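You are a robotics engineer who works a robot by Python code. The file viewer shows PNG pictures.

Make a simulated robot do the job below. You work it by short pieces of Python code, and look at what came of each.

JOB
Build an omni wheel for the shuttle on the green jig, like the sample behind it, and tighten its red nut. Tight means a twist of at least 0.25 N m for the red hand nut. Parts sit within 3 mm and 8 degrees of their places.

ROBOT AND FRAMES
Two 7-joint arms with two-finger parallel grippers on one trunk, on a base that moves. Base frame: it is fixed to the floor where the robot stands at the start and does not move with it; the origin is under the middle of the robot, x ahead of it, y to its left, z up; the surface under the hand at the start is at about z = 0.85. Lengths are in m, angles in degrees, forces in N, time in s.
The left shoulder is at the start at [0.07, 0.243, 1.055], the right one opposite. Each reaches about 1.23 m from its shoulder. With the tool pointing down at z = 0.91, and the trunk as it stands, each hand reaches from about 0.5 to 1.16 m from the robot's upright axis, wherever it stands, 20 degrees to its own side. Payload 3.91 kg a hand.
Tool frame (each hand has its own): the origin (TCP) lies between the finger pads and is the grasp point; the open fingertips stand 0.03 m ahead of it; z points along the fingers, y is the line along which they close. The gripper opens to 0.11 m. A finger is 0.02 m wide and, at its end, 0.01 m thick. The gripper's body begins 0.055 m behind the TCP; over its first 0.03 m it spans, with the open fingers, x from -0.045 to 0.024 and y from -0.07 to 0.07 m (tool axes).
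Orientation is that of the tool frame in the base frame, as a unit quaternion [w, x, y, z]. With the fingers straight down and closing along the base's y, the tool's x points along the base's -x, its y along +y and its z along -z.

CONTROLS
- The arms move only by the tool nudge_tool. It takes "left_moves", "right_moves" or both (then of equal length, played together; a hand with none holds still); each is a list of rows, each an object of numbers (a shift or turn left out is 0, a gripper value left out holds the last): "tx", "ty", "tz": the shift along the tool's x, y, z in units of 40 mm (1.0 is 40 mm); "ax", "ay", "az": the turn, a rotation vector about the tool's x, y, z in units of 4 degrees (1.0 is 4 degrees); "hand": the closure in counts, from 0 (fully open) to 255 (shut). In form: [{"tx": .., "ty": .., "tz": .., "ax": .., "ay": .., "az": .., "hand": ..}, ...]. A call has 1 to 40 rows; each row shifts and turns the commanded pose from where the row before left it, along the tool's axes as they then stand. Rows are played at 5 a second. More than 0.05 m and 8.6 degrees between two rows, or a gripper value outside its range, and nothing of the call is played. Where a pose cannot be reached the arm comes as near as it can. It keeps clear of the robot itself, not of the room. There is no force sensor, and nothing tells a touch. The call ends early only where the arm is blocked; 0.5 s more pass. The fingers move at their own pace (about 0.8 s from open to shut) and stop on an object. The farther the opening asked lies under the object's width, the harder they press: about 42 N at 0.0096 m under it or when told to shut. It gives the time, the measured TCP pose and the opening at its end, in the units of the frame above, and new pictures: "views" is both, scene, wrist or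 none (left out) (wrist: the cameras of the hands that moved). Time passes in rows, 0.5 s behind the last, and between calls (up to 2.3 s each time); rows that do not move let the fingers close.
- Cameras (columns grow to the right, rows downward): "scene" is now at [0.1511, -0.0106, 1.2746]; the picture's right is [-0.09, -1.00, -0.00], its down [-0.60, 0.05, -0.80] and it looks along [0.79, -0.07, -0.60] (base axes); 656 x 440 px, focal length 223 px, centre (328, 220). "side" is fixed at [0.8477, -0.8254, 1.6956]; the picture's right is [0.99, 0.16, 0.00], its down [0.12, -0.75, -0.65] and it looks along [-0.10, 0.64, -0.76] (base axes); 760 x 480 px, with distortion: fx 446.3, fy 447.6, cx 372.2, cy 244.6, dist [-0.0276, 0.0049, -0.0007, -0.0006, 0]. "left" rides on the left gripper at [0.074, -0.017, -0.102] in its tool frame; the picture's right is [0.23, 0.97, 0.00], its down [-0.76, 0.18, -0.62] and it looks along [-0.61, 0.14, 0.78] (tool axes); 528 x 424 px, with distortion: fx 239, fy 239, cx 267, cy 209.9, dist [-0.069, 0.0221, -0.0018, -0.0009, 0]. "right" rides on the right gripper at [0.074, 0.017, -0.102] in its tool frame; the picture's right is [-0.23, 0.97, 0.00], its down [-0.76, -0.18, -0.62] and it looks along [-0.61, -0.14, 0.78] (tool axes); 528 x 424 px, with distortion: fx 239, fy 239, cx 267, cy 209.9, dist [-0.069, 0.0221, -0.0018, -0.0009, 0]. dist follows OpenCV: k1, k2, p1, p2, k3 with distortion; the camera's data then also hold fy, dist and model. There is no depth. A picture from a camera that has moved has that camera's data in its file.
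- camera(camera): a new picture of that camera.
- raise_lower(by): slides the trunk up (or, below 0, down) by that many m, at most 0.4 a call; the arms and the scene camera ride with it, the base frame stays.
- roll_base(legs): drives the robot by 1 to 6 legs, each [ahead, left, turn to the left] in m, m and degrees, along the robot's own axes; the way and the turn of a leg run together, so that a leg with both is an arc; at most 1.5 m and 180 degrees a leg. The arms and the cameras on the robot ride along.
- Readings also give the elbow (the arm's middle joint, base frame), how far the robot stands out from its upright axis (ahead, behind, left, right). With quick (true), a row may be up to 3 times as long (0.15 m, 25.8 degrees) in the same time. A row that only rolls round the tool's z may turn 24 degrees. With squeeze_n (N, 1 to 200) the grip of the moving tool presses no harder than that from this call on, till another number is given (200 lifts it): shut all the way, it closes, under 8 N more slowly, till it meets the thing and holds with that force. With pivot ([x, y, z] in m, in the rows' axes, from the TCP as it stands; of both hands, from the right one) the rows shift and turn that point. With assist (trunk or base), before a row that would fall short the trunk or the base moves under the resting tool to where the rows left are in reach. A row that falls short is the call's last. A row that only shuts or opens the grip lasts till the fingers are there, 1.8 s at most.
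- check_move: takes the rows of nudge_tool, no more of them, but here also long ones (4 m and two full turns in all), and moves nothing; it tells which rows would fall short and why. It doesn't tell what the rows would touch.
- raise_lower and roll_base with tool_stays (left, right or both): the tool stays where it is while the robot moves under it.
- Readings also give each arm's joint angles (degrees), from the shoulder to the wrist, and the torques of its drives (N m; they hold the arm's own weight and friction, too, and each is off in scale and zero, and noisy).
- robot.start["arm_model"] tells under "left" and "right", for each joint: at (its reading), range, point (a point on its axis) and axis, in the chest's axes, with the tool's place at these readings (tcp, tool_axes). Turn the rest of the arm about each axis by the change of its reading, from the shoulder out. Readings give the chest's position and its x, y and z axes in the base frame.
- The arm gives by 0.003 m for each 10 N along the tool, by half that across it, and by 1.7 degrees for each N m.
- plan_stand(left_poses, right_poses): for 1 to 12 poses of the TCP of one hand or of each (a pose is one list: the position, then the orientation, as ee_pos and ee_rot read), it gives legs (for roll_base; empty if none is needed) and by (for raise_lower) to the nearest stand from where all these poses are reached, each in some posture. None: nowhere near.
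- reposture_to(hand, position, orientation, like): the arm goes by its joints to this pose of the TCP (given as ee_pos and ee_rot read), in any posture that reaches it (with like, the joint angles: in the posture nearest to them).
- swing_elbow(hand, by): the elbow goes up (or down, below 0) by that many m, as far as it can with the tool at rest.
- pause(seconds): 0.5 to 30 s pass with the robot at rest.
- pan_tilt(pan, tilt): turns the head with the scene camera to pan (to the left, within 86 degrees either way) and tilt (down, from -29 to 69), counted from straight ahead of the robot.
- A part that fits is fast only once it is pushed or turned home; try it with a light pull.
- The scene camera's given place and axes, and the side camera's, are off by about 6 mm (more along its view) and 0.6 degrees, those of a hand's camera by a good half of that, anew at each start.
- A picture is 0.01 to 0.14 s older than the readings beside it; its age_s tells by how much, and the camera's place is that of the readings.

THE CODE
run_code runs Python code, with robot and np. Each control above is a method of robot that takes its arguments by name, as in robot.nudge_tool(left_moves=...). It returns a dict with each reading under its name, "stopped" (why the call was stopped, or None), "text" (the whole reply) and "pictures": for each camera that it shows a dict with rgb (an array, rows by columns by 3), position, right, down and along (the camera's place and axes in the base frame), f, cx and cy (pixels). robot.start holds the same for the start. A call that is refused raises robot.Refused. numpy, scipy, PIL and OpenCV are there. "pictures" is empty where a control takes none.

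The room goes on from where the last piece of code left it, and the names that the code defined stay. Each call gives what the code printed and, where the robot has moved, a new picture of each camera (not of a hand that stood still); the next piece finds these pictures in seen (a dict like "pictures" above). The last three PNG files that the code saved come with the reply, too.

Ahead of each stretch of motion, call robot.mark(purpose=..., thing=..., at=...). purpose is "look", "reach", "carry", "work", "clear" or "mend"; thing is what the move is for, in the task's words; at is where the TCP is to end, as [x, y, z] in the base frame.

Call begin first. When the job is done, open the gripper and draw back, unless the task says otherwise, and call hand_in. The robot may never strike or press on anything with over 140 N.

Request:
begin()

```text
The code runs in /workdir/runs/start0.
t: 0.0
left_ee_pos: [0.6332, 0.0984, 1.2162]
left_ee_rot: [0.0, 0.001, 1.0, 0.001]
left_grip_width: 0.1099
left_joint angles: [104.7, 36.0, -67.0, 107.9, -67.4, 115.2, -100.6]
left_joint torques: [39.43, -2.34, 21.11, -2.73, 0.84, 0.62, -0.04]
left_elbow: [0.51, 0.5322, 1.1842]
right_ee_pos: [0.5775, -0.4627, 1.1799]
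right_ee_rot: [0.0, 0.0, 1.0, 0.001]
right_grip_width: 0.1098
right_joint angles: [-3.6, 122.9, 20.4, 113.8, 125.9, -89.5, 30.8]
right_joint torques: [20.85, 30.41, 15.59, -10.36, -0.03, 0.43, 0.17]
right_elbow: [0.1246, -0.6888, 1.3551]
trunk travel left (down, up): [-0.5, 0.44]
robot x, y, heading: [0.0041, -0.0018, -0.1]
stands out: [0.687, 0.27, 0.621, 0.792]
chest position: [0.0085, -0.0021, 1.0543]
chest axes: [[1.0, 0.0, -0.0076], [0.0, 1.0, 0.002], [0.0076, -0.002, 1.0]]
head pan, tilt: [-5.1, 36.8]
at 0 s; pictures: scene, right, left, side
```

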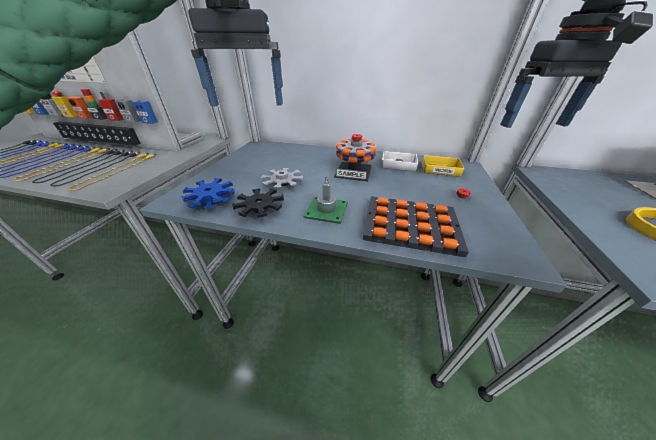

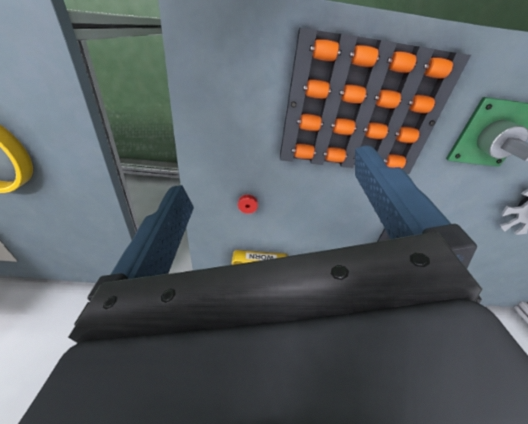

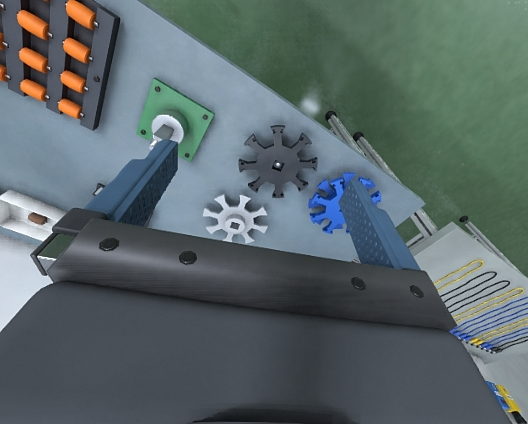

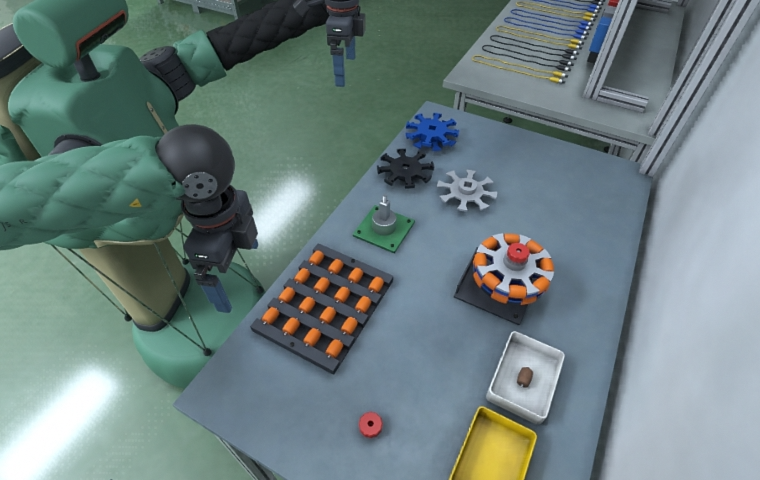

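```python
from PIL import Image
import cv2, json
print(robot.start.keys())
for k,v in robot.start['pictures'].items():
    print(k,{a:(b if a!='rgb' else b.shape) for a,b in v.items()})
print(robot.start['arm_model'])
def crop(p,box,s,name):
    im=Image.fromarray(p['rgb']).crop(box)
    im=im.resize((im.width*s,im.height*s),Image.BICUBIC); im.save(name)
P=robot.start['pictures']
crop(P['side'],(440,210,590,340),7,'a.png')
crop(P['scene'],(300,120,400,230),9,'b.png')
crop(P['side'],(340,100,520,260),6,'c.png')
```

```text
dict_keys(['stopped', 'text', 't', 'left_ee_pos', 'left_ee_rot', 'left_grip_width', 'left_joint angles', 'left_joint torques', 'left_elbow', 'right_ee_pos', 'right_ee_rot', 'right_grip_width', 'right_joint angles', 'right_joint torques', 'right_elbow', 'trunk travel left (down, up)', 'robot x, y, heading', 'stands out', 'chest position', 'chest axes', 'head pan, tilt', 'pictures', 'arm_model'])
scene {'position': array([ 0.1511, -0.0106,  1.2746]), 'right': array([-0.0883, -0.9961, -0.0013]), 'down': array([-0.6022,  0.0544, -0.7965]), 'along': array([ 0.7935, -0.0696, -0.6046]), 'f': 223.2, 'cx': 328.0, 'cy': 220.0, 'age_s': 0.034, 'rgb': (440, 656, 3)}
right {'position': array([ 0.5052, -0.4433,  1.2817]), 'right': array([2.270e-01, 9.739e-01, 8.000e-04]), 'down': array([ 0.7622, -0.1782,  0.6223]), 'along': array([ 0.6062, -0.1406, -0.7828]), 'f': 239.0, 'cx': 267.0, 'cy': 209.9, 'fy': 239.0, 'dist': array([-0.069 ,  0.0221, -0.0018, -0.0009,  0.    ]), 'model': 'radial', 'age_s': 0.047, 'rgb': (424, 528, 3)}
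left {'position': array([0.5608, 0.0801, 1.3164]), 'right': array([-2.276e-01,  9.737e-01,  4.000e-04]), 'down': array([0.7624, 0.178 , 0.6222]), 'along': array([ 0.6057,  0.1419, -0.7829]), 'f': 239.0, 'cx': 267.0, 'cy': 209.9, 'fy': 239.0, 'dist': array([-0.069 ,  0.0221, -0.0018, -0.0009,  0.    ]), 'model': 'radial', 'age_s': 0.034, 'rgb': (424, 528, 3)}
side {'position': array([ 0.8477, -0.8254,  1.6956]), 'right': array([0.9868, 0.1622, 0.    ]), 'down': array([ 0.1237, -0.7526, -0.6468]), 'along': array([-0.1049,  0.6382, -0.7627]), 'f': 446.3, 'cx': 372.2, 'cy': 244.6, 'fy': 447.6, 'dist': array([-0.0276,  0.0049, -0.0007, -0.0006,  0.    ]), 'model': 'radial', 'age_s': 0.091, 'rgb': (480, 760, 3)}
{'left': {'at': [104.67, 36.0, -67.02, 107.88, -67.41, 115.16, -100.57], 'range': [[-66.0, 170.0], [-23.0, 147.0], [-147.0, 147.0], [2.0, 144.0], [-164.0, 164.0], [-115.0, 115.0], [-172.0, 172.0]], 'point': [[0.062, 0.158, 0.0009], [0.062, 0.2446, 0.0007], [0.1887, 0.34, 0.0347], [0.5, 0.5351, 0.1334], [0.558, 0.4055, 0.2154], [0.6125, 0.1039, 0.3614], [0.6133, 0.1037, 0.3064]], 'axis': [[0.0, -1.0, 0.002], [-0.2607, 0.0019, 0.9654], [-0.7811, -0.5882, -0.2097], [0.4615, -0.3175, -0.8284], [-0.1605, 0.8884, -0.43], [0.9828, 0.1841, 0.0134], [-0.0141, 0.0028, 0.9999]], 'slides': [False, False, False, False, False, False, False], 'tcp': [0.6152, 0.1033, 0.1714], 'tool_axes': [[-0.9999, -0.0006, -0.0141], [-0.0006, 1.0, -0.0028], [0.0141, -0.0028, -0.9999]]}, 'right': {'at': [-3.57, 122.88, 20.44, 113.77, 125.93, -89.47, 30.78], 'range': [[-66.0, 170.0], [-23.0, 147.0], [-147.0, 147.0], [2.0, 144.0], [-164.0, 164.0], [-115.0, 115.0], [-172.0, 172.0]], 'point': [[0.062, -0.1538, 0.0015], [0.062, -0.2404, 0.0017], [0.0668, -0.3765, 0.0899], [0.1134, -0.687, 0.3047], [0.2659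, -0.6308, 0.327], [0.5575, -0.457, 0.3275], [0.5582, -0.4572, 0.2725]], 'axis': [[0.0, -1.0, 0.002], [-0.9985, 0.0001, 0.0548], [0.0297, -0.8388, 0.5437], [-0.3056, 0.5103, 0.8039], [0.859, 0.512, 0.0015], [0.5119, -0.859, 0.0099], [0.0143, -0.003, -0.9999]], 'slides': [False, False, False, False, False, False, False], 'tcp': [0.5602, -0.4576, 0.1375], 'tool_axes': [[-0.9999, -0.0004, -0.0143], [-0.0004, 1.0, -0.003], [0.0143, -0.003, -0.9999]]}}
at 0 s; pictures: a.png, b.png, c.png
```

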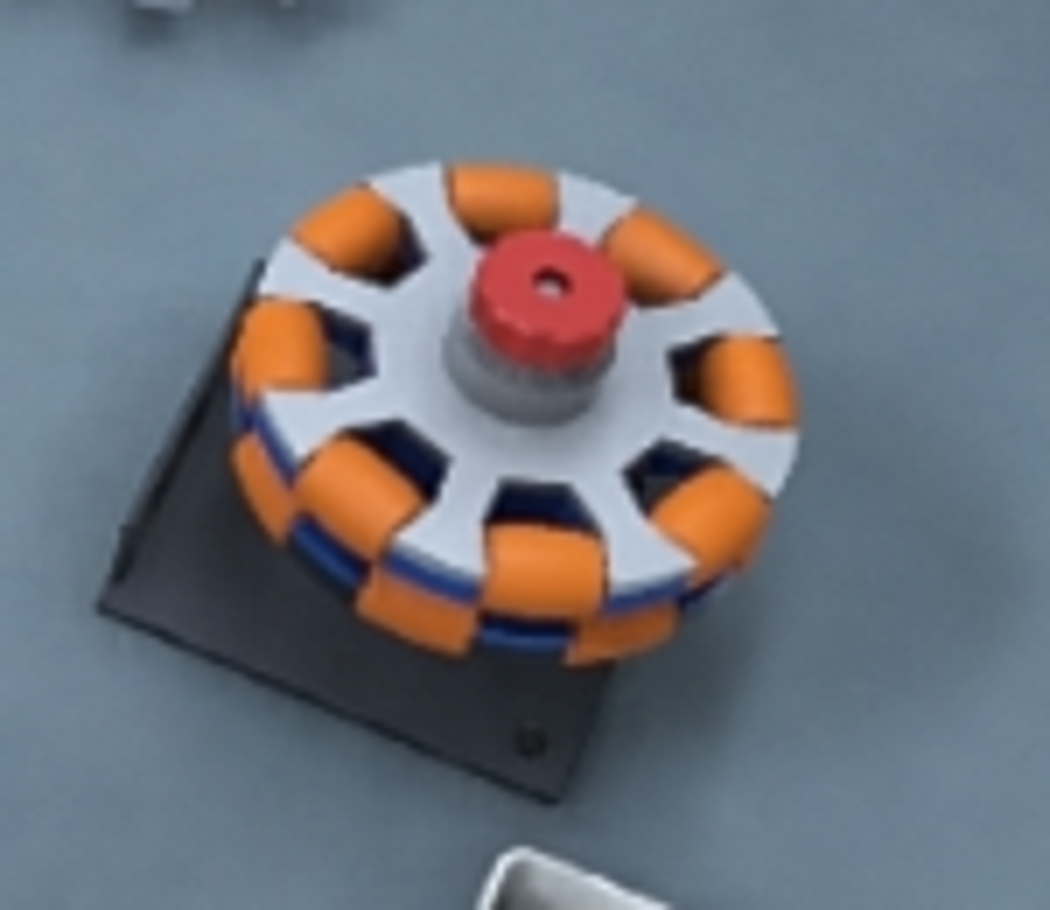

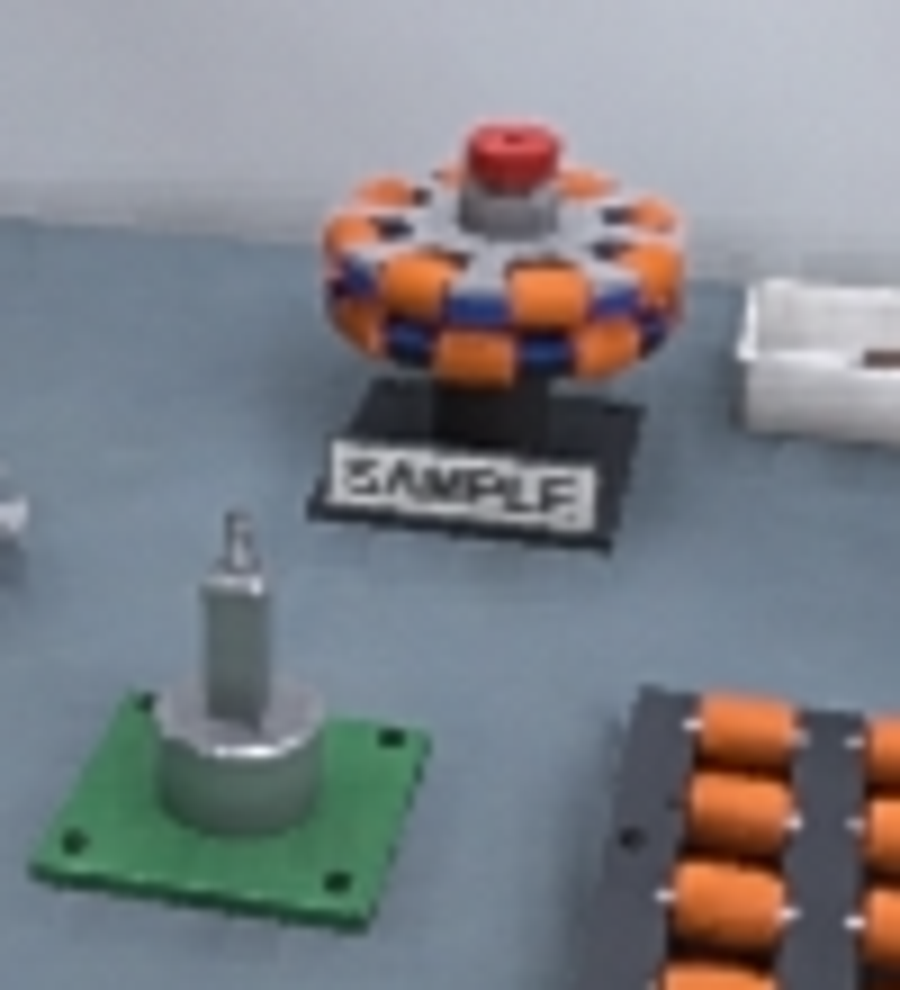

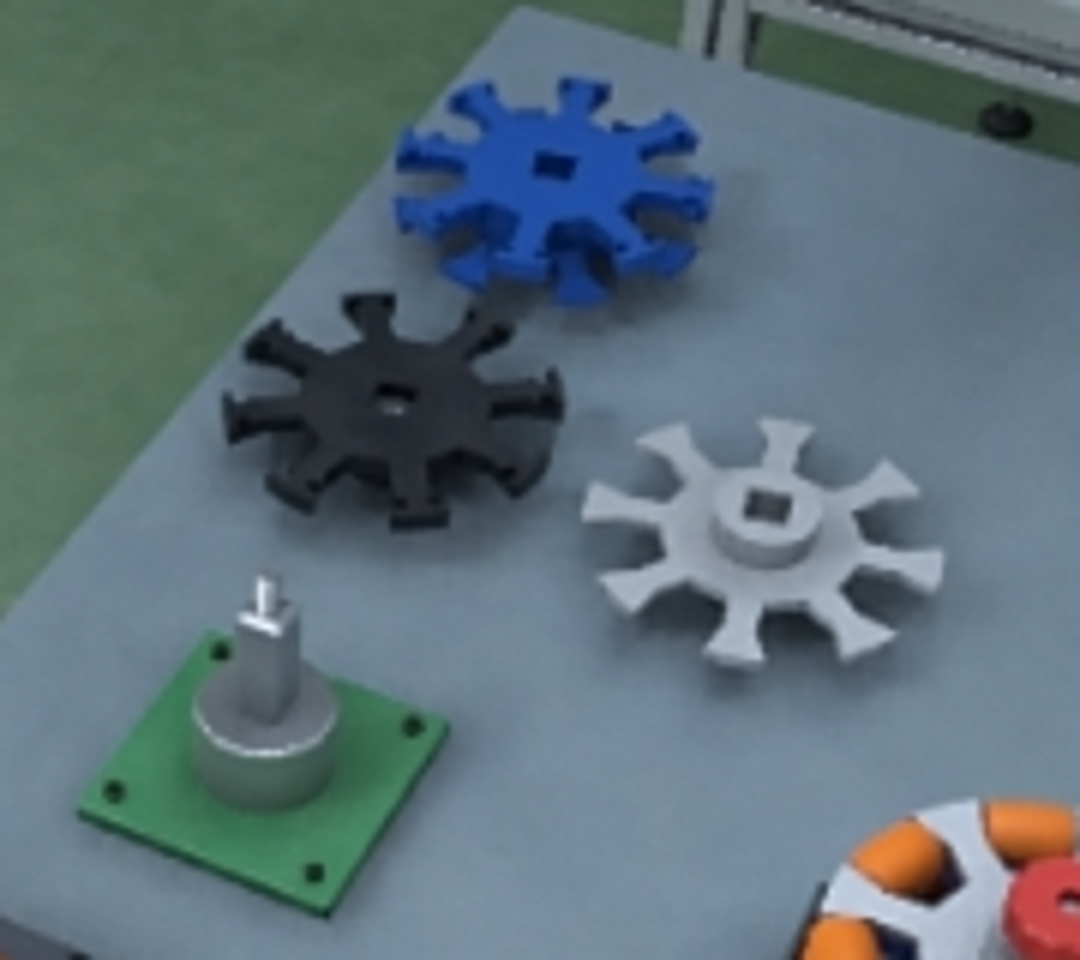

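```python
crop(P['left'],(190,110,400,250),5,'a.png')
crop(P['right'],(225,15,485,225),4,'b.png')
crop(P['scene'],(170,155,360,230),6,'c.png')
```

```text
at 0 s; pictures: a.png, b.png, c.png
```

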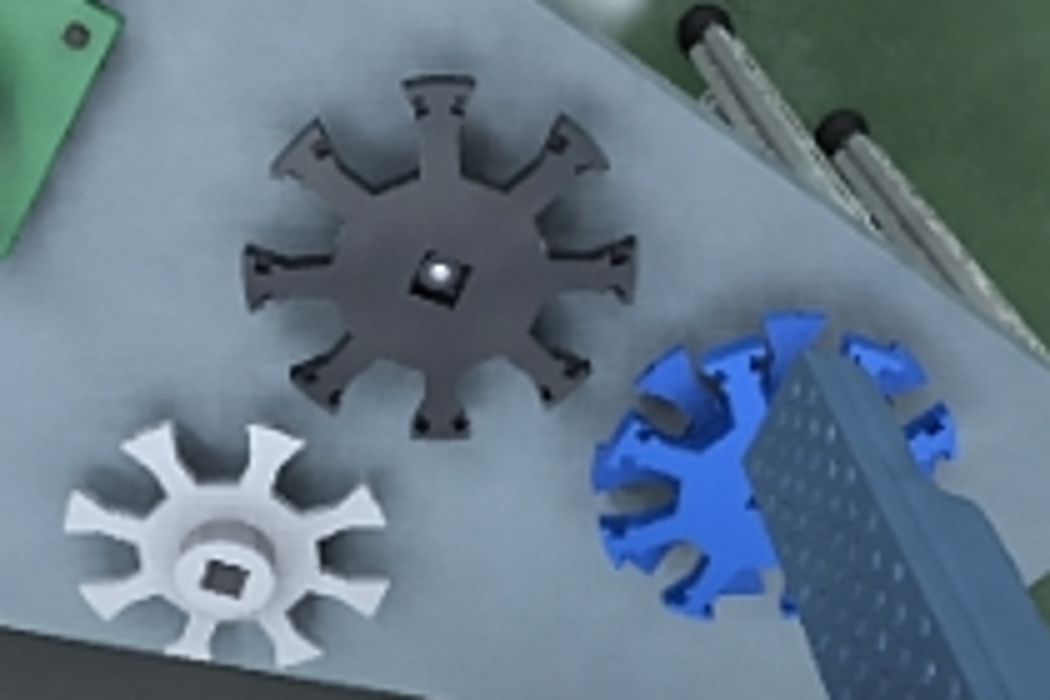

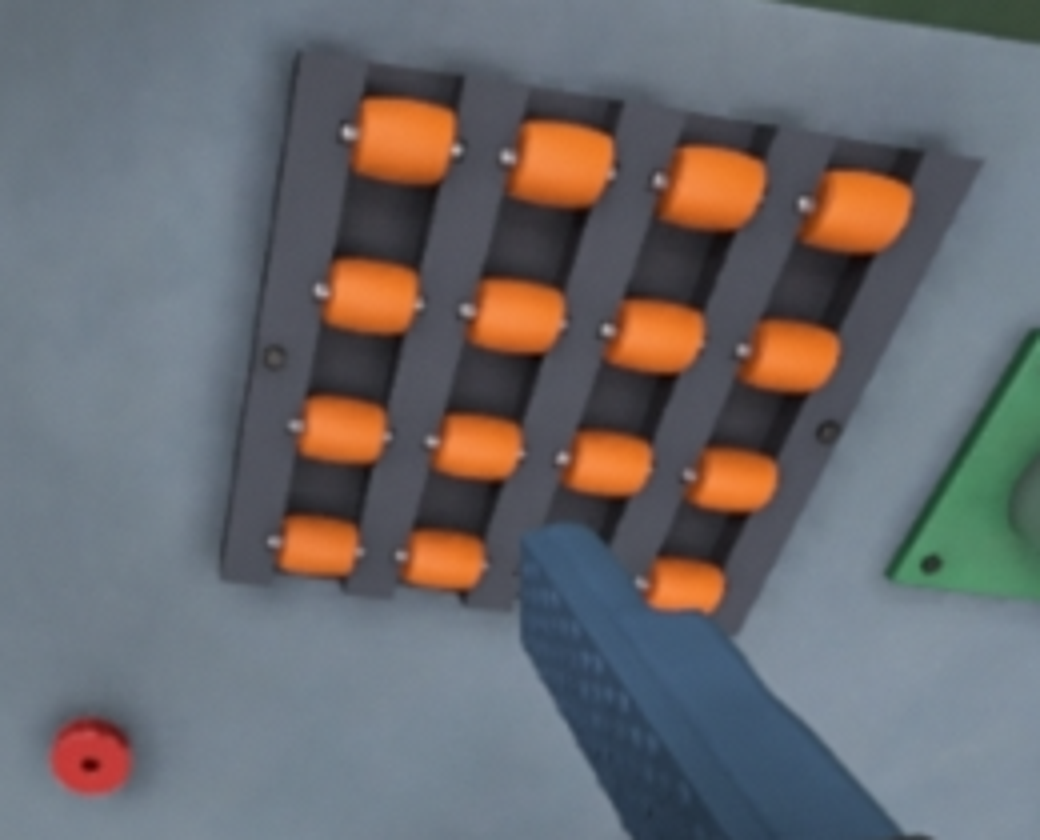

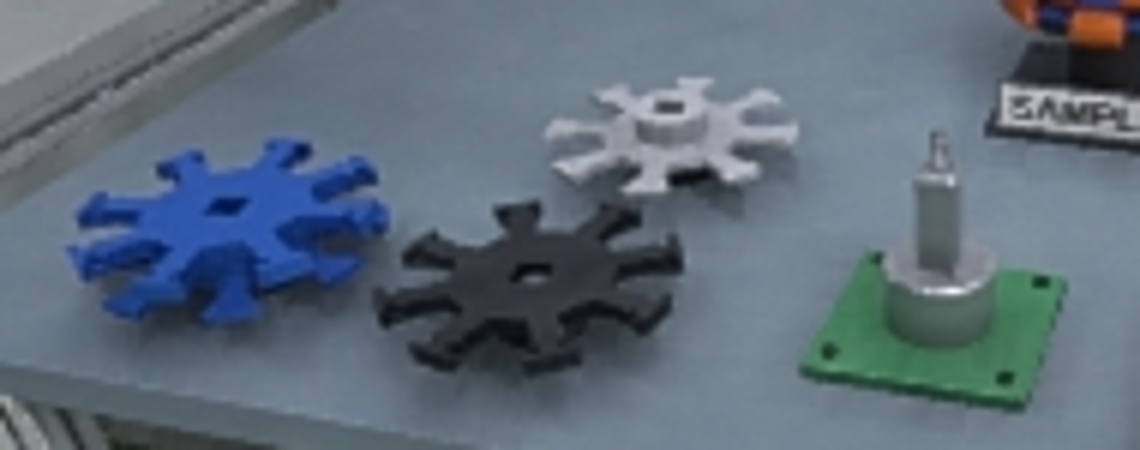

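```python
from scipy.spatial.transform import Rotation as Rot
from scipy.optimize import least_squares
def camK(p):
    K=np.array([[p['f'],0,p['cx']],[0,p.get('fy',p['f']),p['cy']],[0,0,1.]])
    d=np.array(p.get('dist',np.zeros(5)),float)
    return K,d
def camR(p):
    R=np.array([p['right'],p['down'],p['along']],float)
    U,_,Vt=np.linalg.svd(R); return U@Vt
def proj(p,X):
    X=np.atleast_2d(np.array(X,float)); K,d=camK(p)
    Y=(X-p['position'])@camR(p).T
    x=Y[:,0]/Y[:,2]; y=Y[:,1]/Y[:,2]; r2=x*x+y*y
    k=1+d[0]*r2+d[1]*r2**2+d[4]*r2**3
    xd=x*k+2*d[2]*x*y+d[3]*(r2+2*x*x); yd=y*k+d[2]*(r2+2*y*y)+2*d[3]*x*y
    return np.stack([K[0,0]*xd+K[0,2],K[1,1]*yd+K[1,2]],1)
def ray(p,uv):
    K,d=camK(p)
    uv=np.atleast_2d(np.array(uv,float))
    n=cv2.undistortPointsIter(uv.reshape(-1,1,2),K,d,None,None,(cv2.TERM_CRITERIA_COUNT|cv2.TERM_CRITERIA_EPS,50,1e-10)).reshape(-1,2)
    v=np.c_[n,np.ones(len(n))]@camR(p)
    return v/np.linalg.norm(v,axis=1,keepdims=True)
def onz(p,uv,z):
    v=ray(p,uv); t=(z-p['position'][2])/v[:,2]
    return p['position']+v*t[:,None]
def tri(obs):
    A=np.zeros((3,3)); b=np.zeros(3)
    for p,uv in obs:
        v=ray(p,uv)[0]; M=np.eye(3)-np.outer(v,v); A+=M; b+=M@p['position']
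    X=np.linalg.solve(A,b)
    return X,[np.round(proj(p,X)[0]-np.array(uv),1) for p,uv in obs]
np.set_printoptions(precision=4,suppress=True,linewidth=160)
def cp(box0,s,uv): return (box0[0]+(uv[0]+0.5)/s-0.5, box0[1]+(uv[1]+0.5)/s-0.5)
S=P['side'];C=P['scene'];L=P['left'];Rr=P['right']
pts={
'black':[(S,cp((340,100),6,(395,397))),(C,cp((170,155),6,(532,272))),(L,cp((190,110),5,(440,280)))],
'grey':[(S,cp((340,100),6,(768,507))),(C,cp((170,155),6,(669,106))),(L,cp((190,110),5,(225,578)))],
'blue':[(S,cp((340,100),6,(555,164))),(C,cp((170,155),6,(228,206)))],
'studtop':[(S,cp((340,100),6,(266,578))),(C,cp((170,155),6,(938,133)))],
'sqtop':[(S,cp((340,100),6,(267,615))),(C,cp((170,155),6,(938,175)))],
'collar':[(S,cp((340,100),6,(266,705))),(C,cp((170,155),6,(940,263)))],
'screwFL':[(S,cp((340,100),6,(220,651))),(C,cp((170,155),6,(829,351)))],
'screwFR':[(S,cp((340,100),6,(114,791))),(C,cp((170,155),6,(1005,377)))],
'screwBR':[(S,cp((340,100),6,(315,872))),(C,cp((170,155),6,(1041,281))),(Rr,cp((225,15),4,(931,564)))],
'nut':[(S,(370.5,423)),(C,(463.5,191.5)),(Rr,cp((225,15),4,(90,765)))],
'samplenut':[(S,cp((440,210),7,(550,283))),(C,cp((300,120),9,(514,138)))],
}
for k,o in pts.items(): print(k,*tri(o))
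```

```text
black [0.7804 0.1555 0.8871] [array([-0.1, -1.2]), array([1.6, 1.1]), array([1. , 1.4])]
grey [0.9525 0.0943 0.8986] [array([-0.4, -1.3]), array([1.3, 1.5]), array([0.6, 2.1])]
blue [0.842  0.3311 0.9026] [array([ 0.4, -1.4]), array([1., 1.])]
studtop [ 0.7528 -0.0613  0.9725] [array([ 1.1, -2.1]), array([1.3, 1.4])]
sqtop [ 0.753  -0.0604  0.9501] [array([ 0.9, -1.7]), array([1.1, 1.1])]
collar [ 0.7536 -0.0608  0.8983] [array([ 0.8, -1.4]), array([0.9, 0.9])]
screwFL [0.725  0.     0.8651] [array([ 0.8, -1.4]), array([0.9, 0.9])]
screwFR [ 0.6944 -0.089   0.8652] [array([ 0.9, -1.2]), array([0.9, 0.8])]
screwBR [ 0.7833 -0.1209  0.8643] [array([ 0.9, -0.5]), array([1. , 0.9]), array([1.5, 0.3])]
nut [ 0.801  -0.5547  0.8733] [array([ 0.4, -0. ]), array([0.5, 0.1]), array([ 0.5, -0.1])]
samplenut [ 1.048  -0.2074  1.0041] [array([ 1.1, -2. ]), array([0.8, 0.9])]
at 0 s; pictures: none, as the robot has not moved
```

```python
def ortho(p,c,z,half=0.1,res=0.00025,interp=cv2.INTER_CUBIC):
    # top view: up = +x, left = +y
    n=int(round(2*half/res))
    r,cc=np.mgrid[0:n,0:n]
    X=np.stack([c[0]+half-(r+0.5)*res,c[1]+half-(cc+0.5)*res,np.full(r.shape,z)],-1).reshape(-1,3)
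    uv=proj(p,X).reshape(n,n,2).astype(np.float32)
    return cv2.remap(p['rgb'],uv[...,0],uv[...,1],interp)
def grid(im,c,half,res,step=0.02,col=(255,255,0)):
    im=im.copy(); n=im.shape[0]
    ov=im.copy()
    for x in np.arange(np.ceil((c[0]-half)/step)*step,c[0]+half,step):
        r=int(round((c[0]+half-x)/res-0.5)); cv2.line(ov,(0,r),(n,r),col,1); cv2.putText(im,'%.3f'%x,(2,r-2),0,0.4,col,1); cv2.putText(ov,'%.3f'%x,(2,r-2),0,0.4,col,1)
    for y in np.arange(np.ceil((c[1]-half)/step)*step,c[1]+half,step):
        q=int(round((c[1]+half-y)/res-0.5)); cv2.line(ov,(q,0),(q,n),col,1); cv2.putText(im,'%.3f'%y,(q+2,12),0,0.4,col,1); cv2.putText(ov,'%.3f'%y,(q+2,12),0,0.4,col,1)
    return cv2.addWeighted(im,0.7,ov,0.3,0)
def sv(im,name): Image.fromarray(im).save(name)
def og(p,c,z,half=0.1,res=0.00025,step=0.02): return grid(ortho(p,c,z,half,res),c,half,res,step)
sv(np.hstack([og(L,(0.78,0.155),0.887,0.11,0.0003),og(S,(0.78,0.155),0.887,0.11,0.0003)]),'a.png')
sv(np.hstack([og(S,(0.842,0.331),0.902,0.11,0.0003),og(S,(1.048,-0.207),0.965,0.11,0.0003)]),'b.png')
sv(np.hstack([og(Rr,(0.66,-0.33),0.88,0.18,0.0005),og(S,(0.66,-0.33),0.88,0.18,0.0005)]),'c.png')
```

```text
at 0 s; pictures: a.png, b.png, c.png
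```

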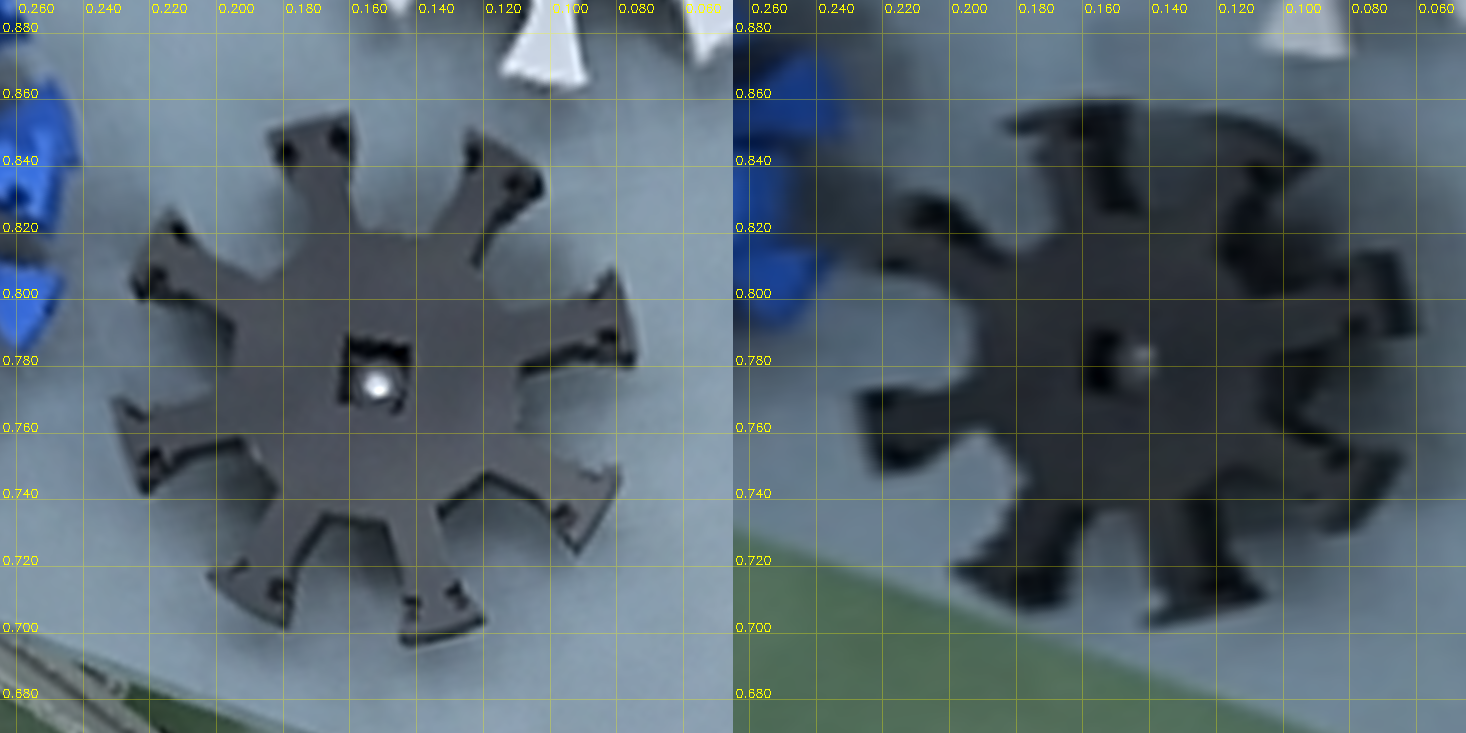

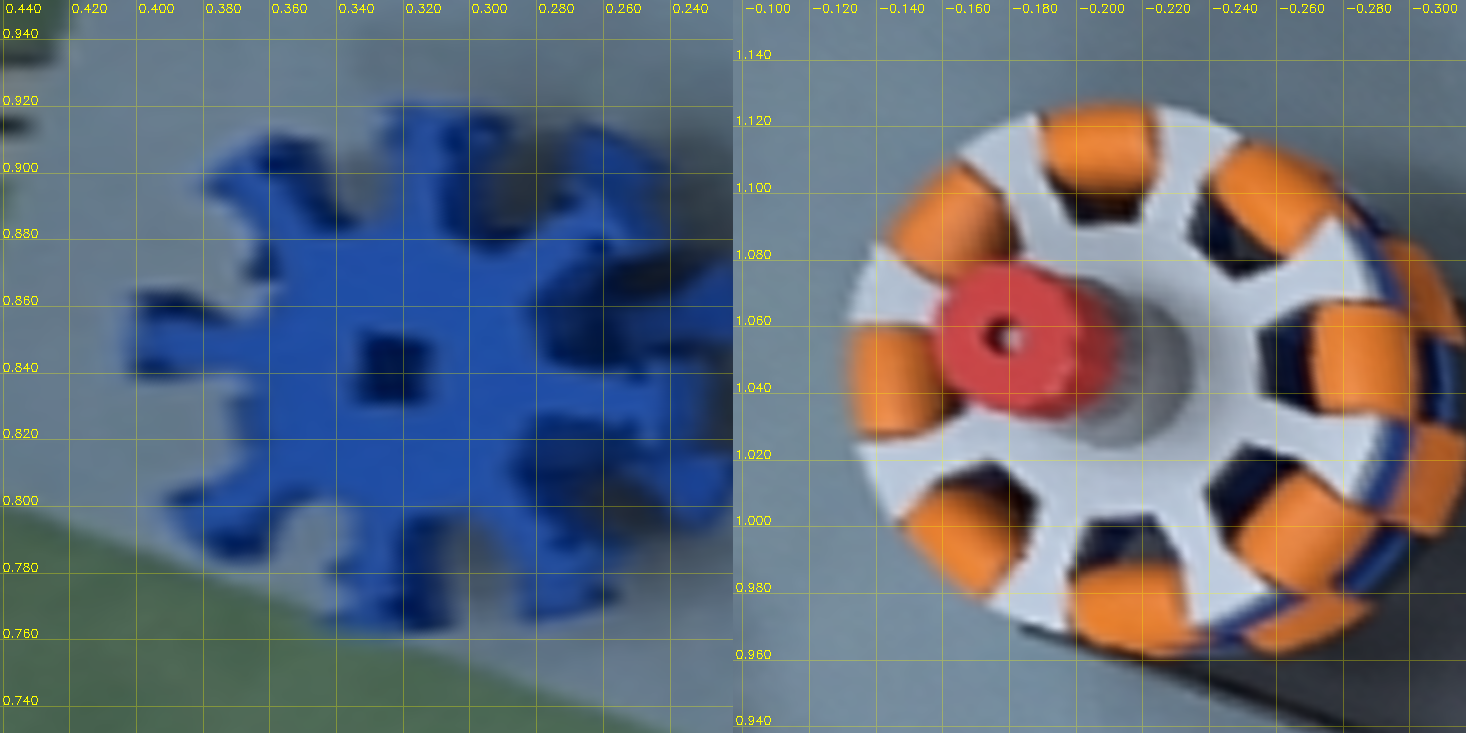

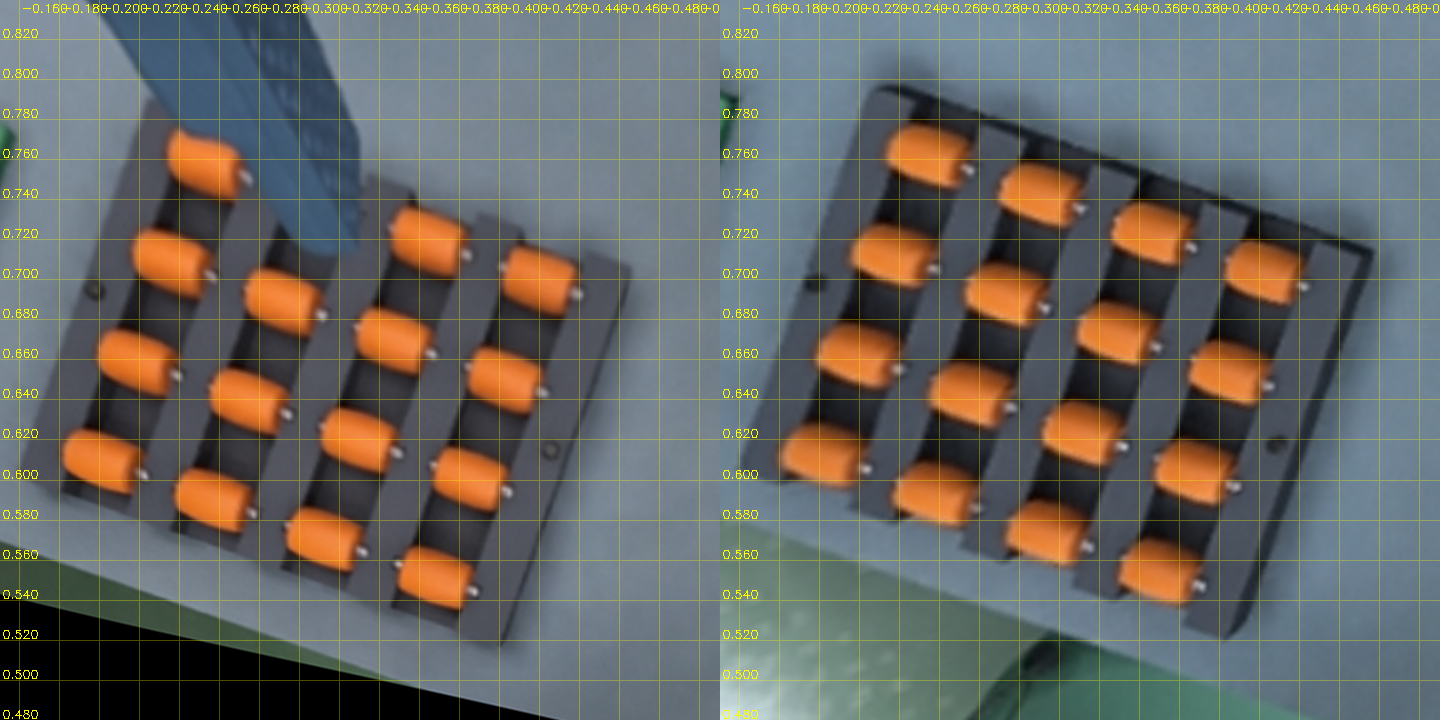

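```python
R0=np.diag([-1.,1,-1])
def Rz(a): return Rot.from_euler('z',a,degrees=True).as_matrix()
def Rdown(yaw): return Rz(yaw)@R0
def q2R(q): return Rot.from_quat([q[1],q[2],q[3],q[0]]).as_matrix()
def R2q(R):
    q=Rot.from_matrix(R).as_quat(); return [float(q[3]),float(q[0]),float(q[1]),float(q[2])]
def yawof(R): 
    M=R@R0; return np.degrees(np.arctan2(M[1,0]-M[0,1],M[0,0]+M[1,1]))
def tiltof(R):
    return np.degrees(R[:2,2])
last=robot.start
def meas(h,r=None):
    r=r or last
    return np.array(r[h+'_ee_pos'],float),q2R(r[h+'_ee_rot'])
cmd={h:meas(h) for h in('left','right')}
cmdyaw={'left':0.,'right':0.}
LOG=[]
def rows_from(p,R,poses,hands=None):
    rows=[]
    for i,(p2,R2) in enumerate(poses):
        t=R.T@(p2-p)/0.04; a=np.degrees(Rot.from_matrix(R.T@R2).as_rotvec())/4
        row=dict(tx=float(t[0]),ty=float(t[1]),tz=float(t[2]),ax=float(a[0]),ay=float(a[1]),az=float(a[2]))
        if hands is not None and hands[i] is not None: row['hand']=float(hands[i])
        rows.append(row); p,R=p2,R2
    return rows
print(robot.start['left_ee_pos'],robot.start['left_ee_rot'])
for h,tg in (('left',[((0.78,0.153,0.91),-11),((0.78,0.153,1.02),-11),((0.753,-0.06,1.02),-19),((0.753,-0.06,0.93),-19),((0.842,0.33,1.02),15),((0.842,0.33,0.92),15),((0.95,0.094,1.0),0),((0.95,0.094,0.91),0)]),
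             ('right',[((0.61,-0.18,0.9),71),((0.55,-0.35,0.9),71),((0.70,-0.40,0.9),71),((0.753,-0.06,0.96),71),((0.753,-0.06,0.96),160),((0.753,-0.06,0.96),71),((0.753,-0.06,0.96),-19),((0.753,-0.06,0.96),-109)])):
    p,R=cmd[h]
    rows=rows_from(p,R,[(np.array(a),Rdown(b)) for a,b in tg])
    try:
        r=robot.check_move(**{h+'_moves':rows}); print(h,r['text'])
    except robot.Refused as e: print(e)
```

```text
[0.6332, 0.0984, 1.2162] [0.0, 0.001, 1.0, 0.001]
left every row is in reach
right right hand would fall short: row 4, 5, 6, 7, 8 (row 4: joint 1, 2 at its end (1 is at the shoulder); short by 0.022 m and 0.0 degrees; another posture of the arm reaches the last pose; with assist the robot looks for a place from which the rows are in reach)
at 0 s; pictures: scene, side
```

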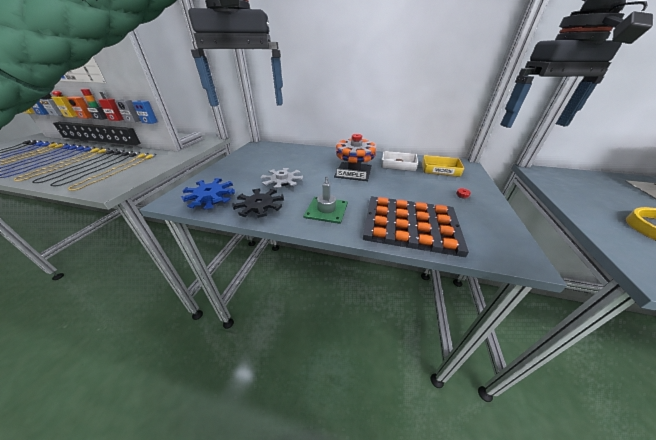

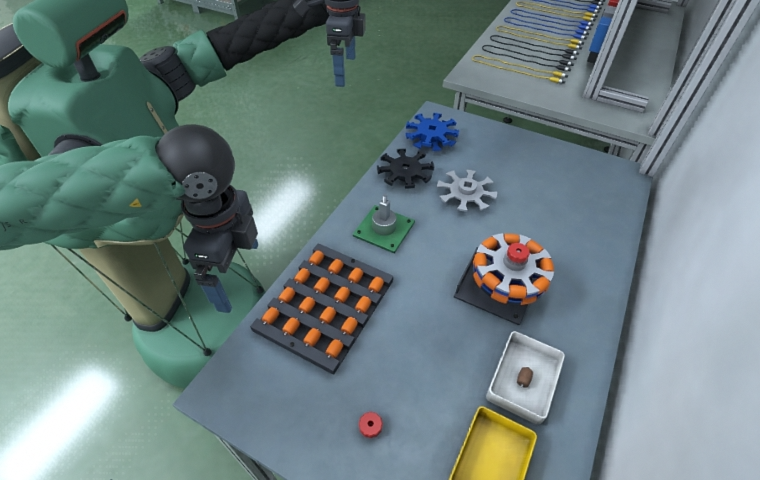

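```python
def smooth_path(way,vmax=0.2,wmax=35.,acc_rows=2.0,blend=0.02):
    """way: list of (pos,yaw); returns per-row (pos,yaw) on a blended, eased path"""
    Pw=np.array([np.r_[w[0],w[1]] for w in way],float)
    k=vmax/wmax
    Q=Pw*np.array([1,1,1,k])
    def seglen(d): return max(np.linalg.norm(d[:3]),abs(d[3]))
    pts=[Q[0]]
    for i in range(1,len(Q)-1):
        a,b=Q[i-1]-Q[i],Q[i+1]-Q[i]; la,lb=seglen(a),seglen(b)
        bl=blend[i-1] if hasattr(blend,'__len__') else blend
        ra,rb=min(bl,la*(0.5 if i>1 else 0.9)),min(bl,lb*(0.5 if i<len(Q)-2 else 0.9))
        A,B=Q[i]+a/max(la,1e-9)*ra,Q[i]+b/max(lb,1e-9)*rb
        for t in np.linspace(0,1,12): pts.append((1-t)**2*A+2*t*(1-t)*Q[i]+t*t*B)
    pts.append(Q[-1]); pts=np.array(pts)
    s=np.r_[0,np.cumsum([seglen(d) for d in np.diff(pts,axis=0)])]
    Ltot=s[-1]; step=vmax*0.2
    n=1
    while True:
        w=np.array([min(1,(i+0.6)/(acc_rows+0.6),(n-1-i+0.6)/(acc_rows+0.6)) for i in range(n)])
        if w.sum()*step>=Ltot-1e-9: break
        n+=1
    u=np.cumsum(w)/w.sum()*Ltot
    out=np.stack([np.interp(u,s,pts[:,j]) for j in range(4)],1)
    out[:,3]/=k
    return [(o[:3],o[3]) for o in out]
VIEWS=[]
def record(r,tag=''):
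    global last
    last=r
    for h in('left','right'):
        if h in r.get('pictures',{}):
            p=r['pictures'][h]; pos,R=meas(h,r)
            VIEWS.append(dict(h=h,p=p,pos=pos,R=R,tag=tag,w=r[h+'_grip_width']))
    LOG.append((tag,{k:v for k,v in r.items() if k not in('pictures','text')}))
def report(h,r=None):
    r=r or last
    p,R=meas(h,r)
    print(h,'t',r['t'],'stop',r['stopped'],'pos',p,'yaw %.2f'%yawof(R),'tilt',np.round(tiltof(R),2),'err mm',np.round((p-cmd[h][0])*1e3,2),'w',r[h+'_grip_width'])
    print('   q',r[h+'_joint angles'],'tau',r[h+'_joint torques'])
def play(h,path,hands=None,views='wrist',tag='',**kw):
    p,R=cmd[h]
    poses=[(np.array(a,float),Rdown(b)) for a,b in path]
    rows=rows_from(p,R,poses,hands)
    args={h+'_moves':rows}; args.update(kw)
    if views: args['views']=views
    r=robot.nudge_tool(**args)
    cmd[h]=poses[-1]; cmdyaw[h]=path[-1][1]
    record(r,tag); report(h,r)
    if r['stopped']: print(r['text'])
    return r
def go(h,way,hand=None,vmax=0.2,wmax=35.,blend=0.02,**kw):
    path=smooth_path([(cmd[h][0],cmdyaw[h])]+[(np.array(a,float),b) for a,b in way],vmax,wmax,blend=blend)
    hands=None if hand is None else [hand]+[None]*(len(path)-1)
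    return play(h,path,hands,**kw)
record(robot.start,'start')
robot.mark(purpose='reach',thing='black plate',at=[0.779,0.153,0.907])
r=go('left',[((0.735,0.115,1.03),-11)],tag='to black 1')
p=r['pictures']['left']; pos,R=meas('left'); print(R.T@(p['position']-pos), camR(p)@R)
crop(p,(0,0,528,300),3,'a.png')
```

```text
left t 2.9 stop None pos [0.7344 0.1153 1.0312] yaw -10.67 tilt [-0.01 -0.11] err mm [-0.6  0.3  1.2] w 0.1099
   q [103.4, 39.6, -88.2, 105.6, -77.5, 96.7, -123.7] tau [41.9, -2.14, 23.68, -0.67, 0.82, 0.43, 0.0]
[ 0.0732 -0.0174 -0.1009] [[ 0.2259  0.9742 -0.0005]
 [-0.7619  0.1764 -0.6232]
 [-0.607   0.1411  0.7821]]
at 3 s; pictures: scene, left, side, a.png
```

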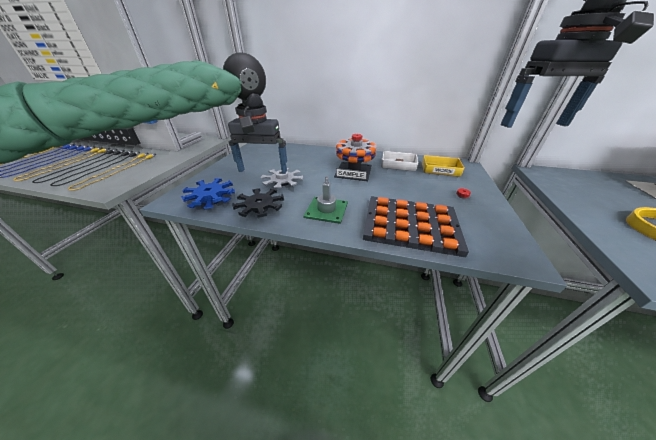

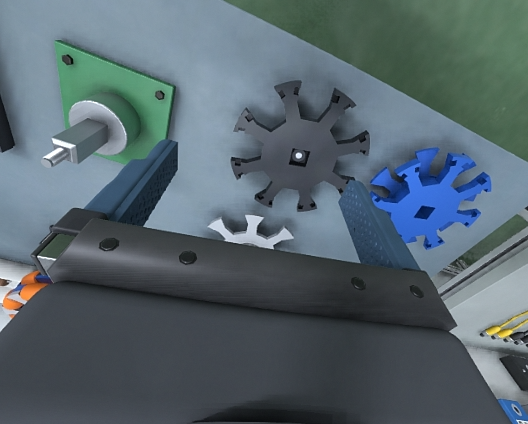

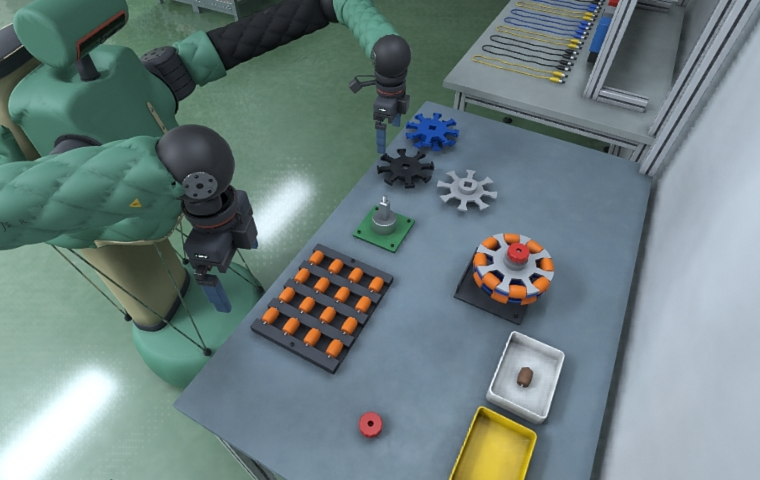

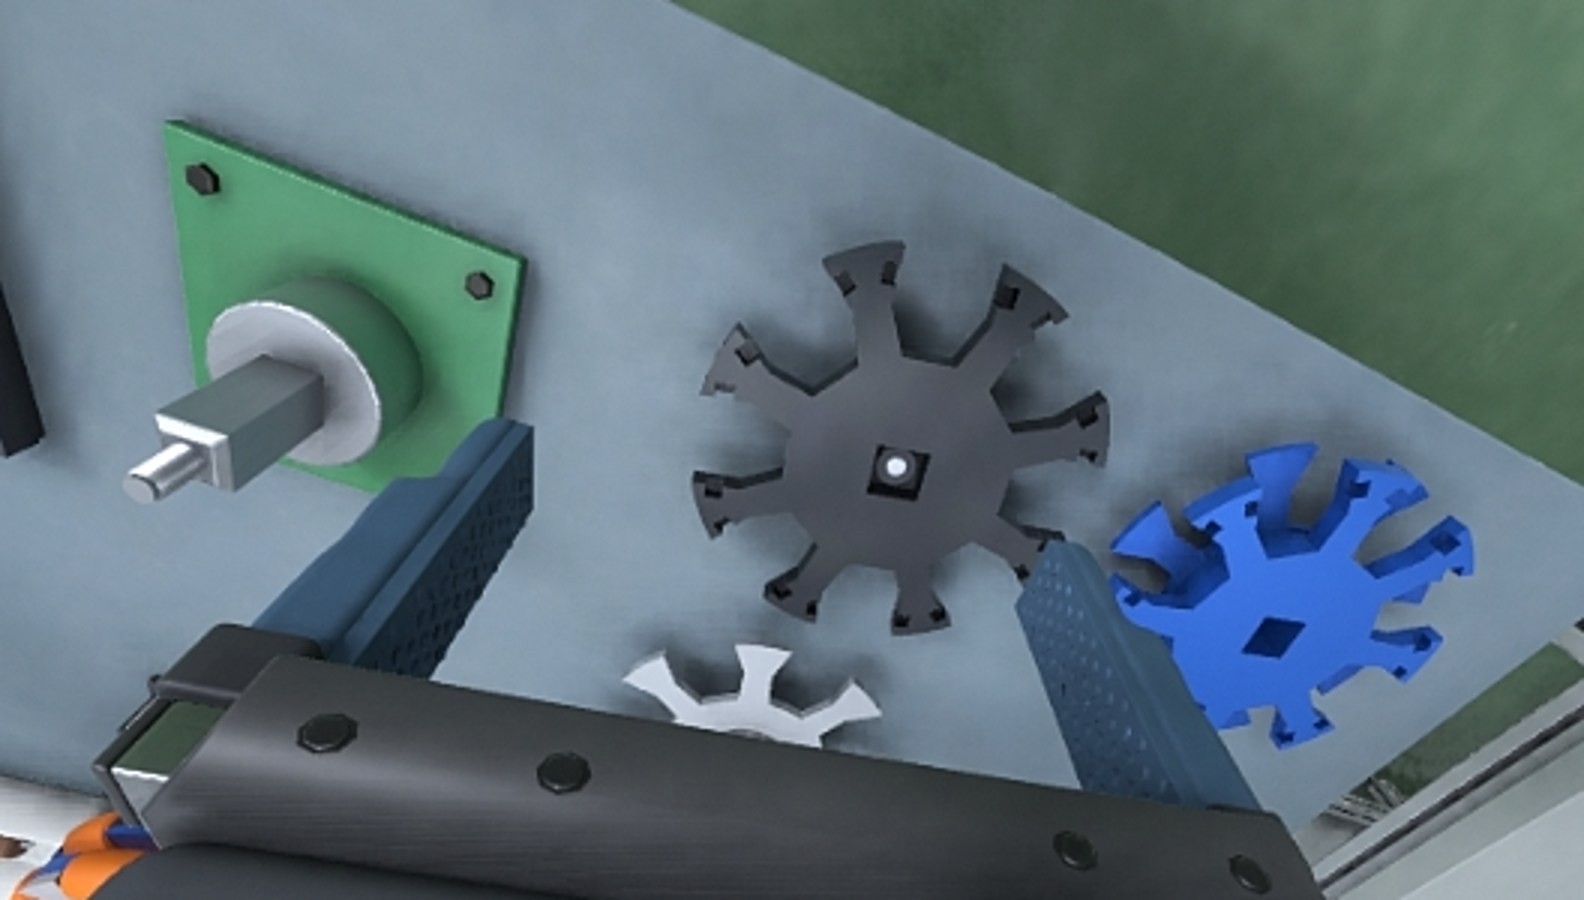

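```python
L1=VIEWS[-1]['p']
for v in VIEWS:
    print(v['h'],v['R'].T@(v['p']['position']-v['pos']))
def c3(uv): return cp((0,0),3,uv)
print('black',tri([(L,cp((190,110),5,(440,280))),(L1,c3((898,473)))]))
print('peg',tri([(L,cp((190,110),5,(439,271))),(L1,c3((896,466)))]))
crop(L,(125,65,225,170),9,'c.png')
sv(og(L1,(0.778,0.153),0.887,0.09,0.00017,0.01),'a.png')
crop(L1,(30,30,185,180),7,'b.png')
```

```text
left [ 0.0724 -0.0182 -0.1002]
right [ 0.0723  0.0196 -0.1018]
left [ 0.0732 -0.0174 -0.1009]
black (array([0.773 , 0.151 , 0.8966]), [array([-0.1, -0. ]), array([ 0.2, -0. ])])
peg (array([0.7898, 0.1565, 0.8554]), [array([-0.1, -0. ]), array([ 0.2, -0. ])])
at 3 s; pictures: c.png, a.png, b.png
```

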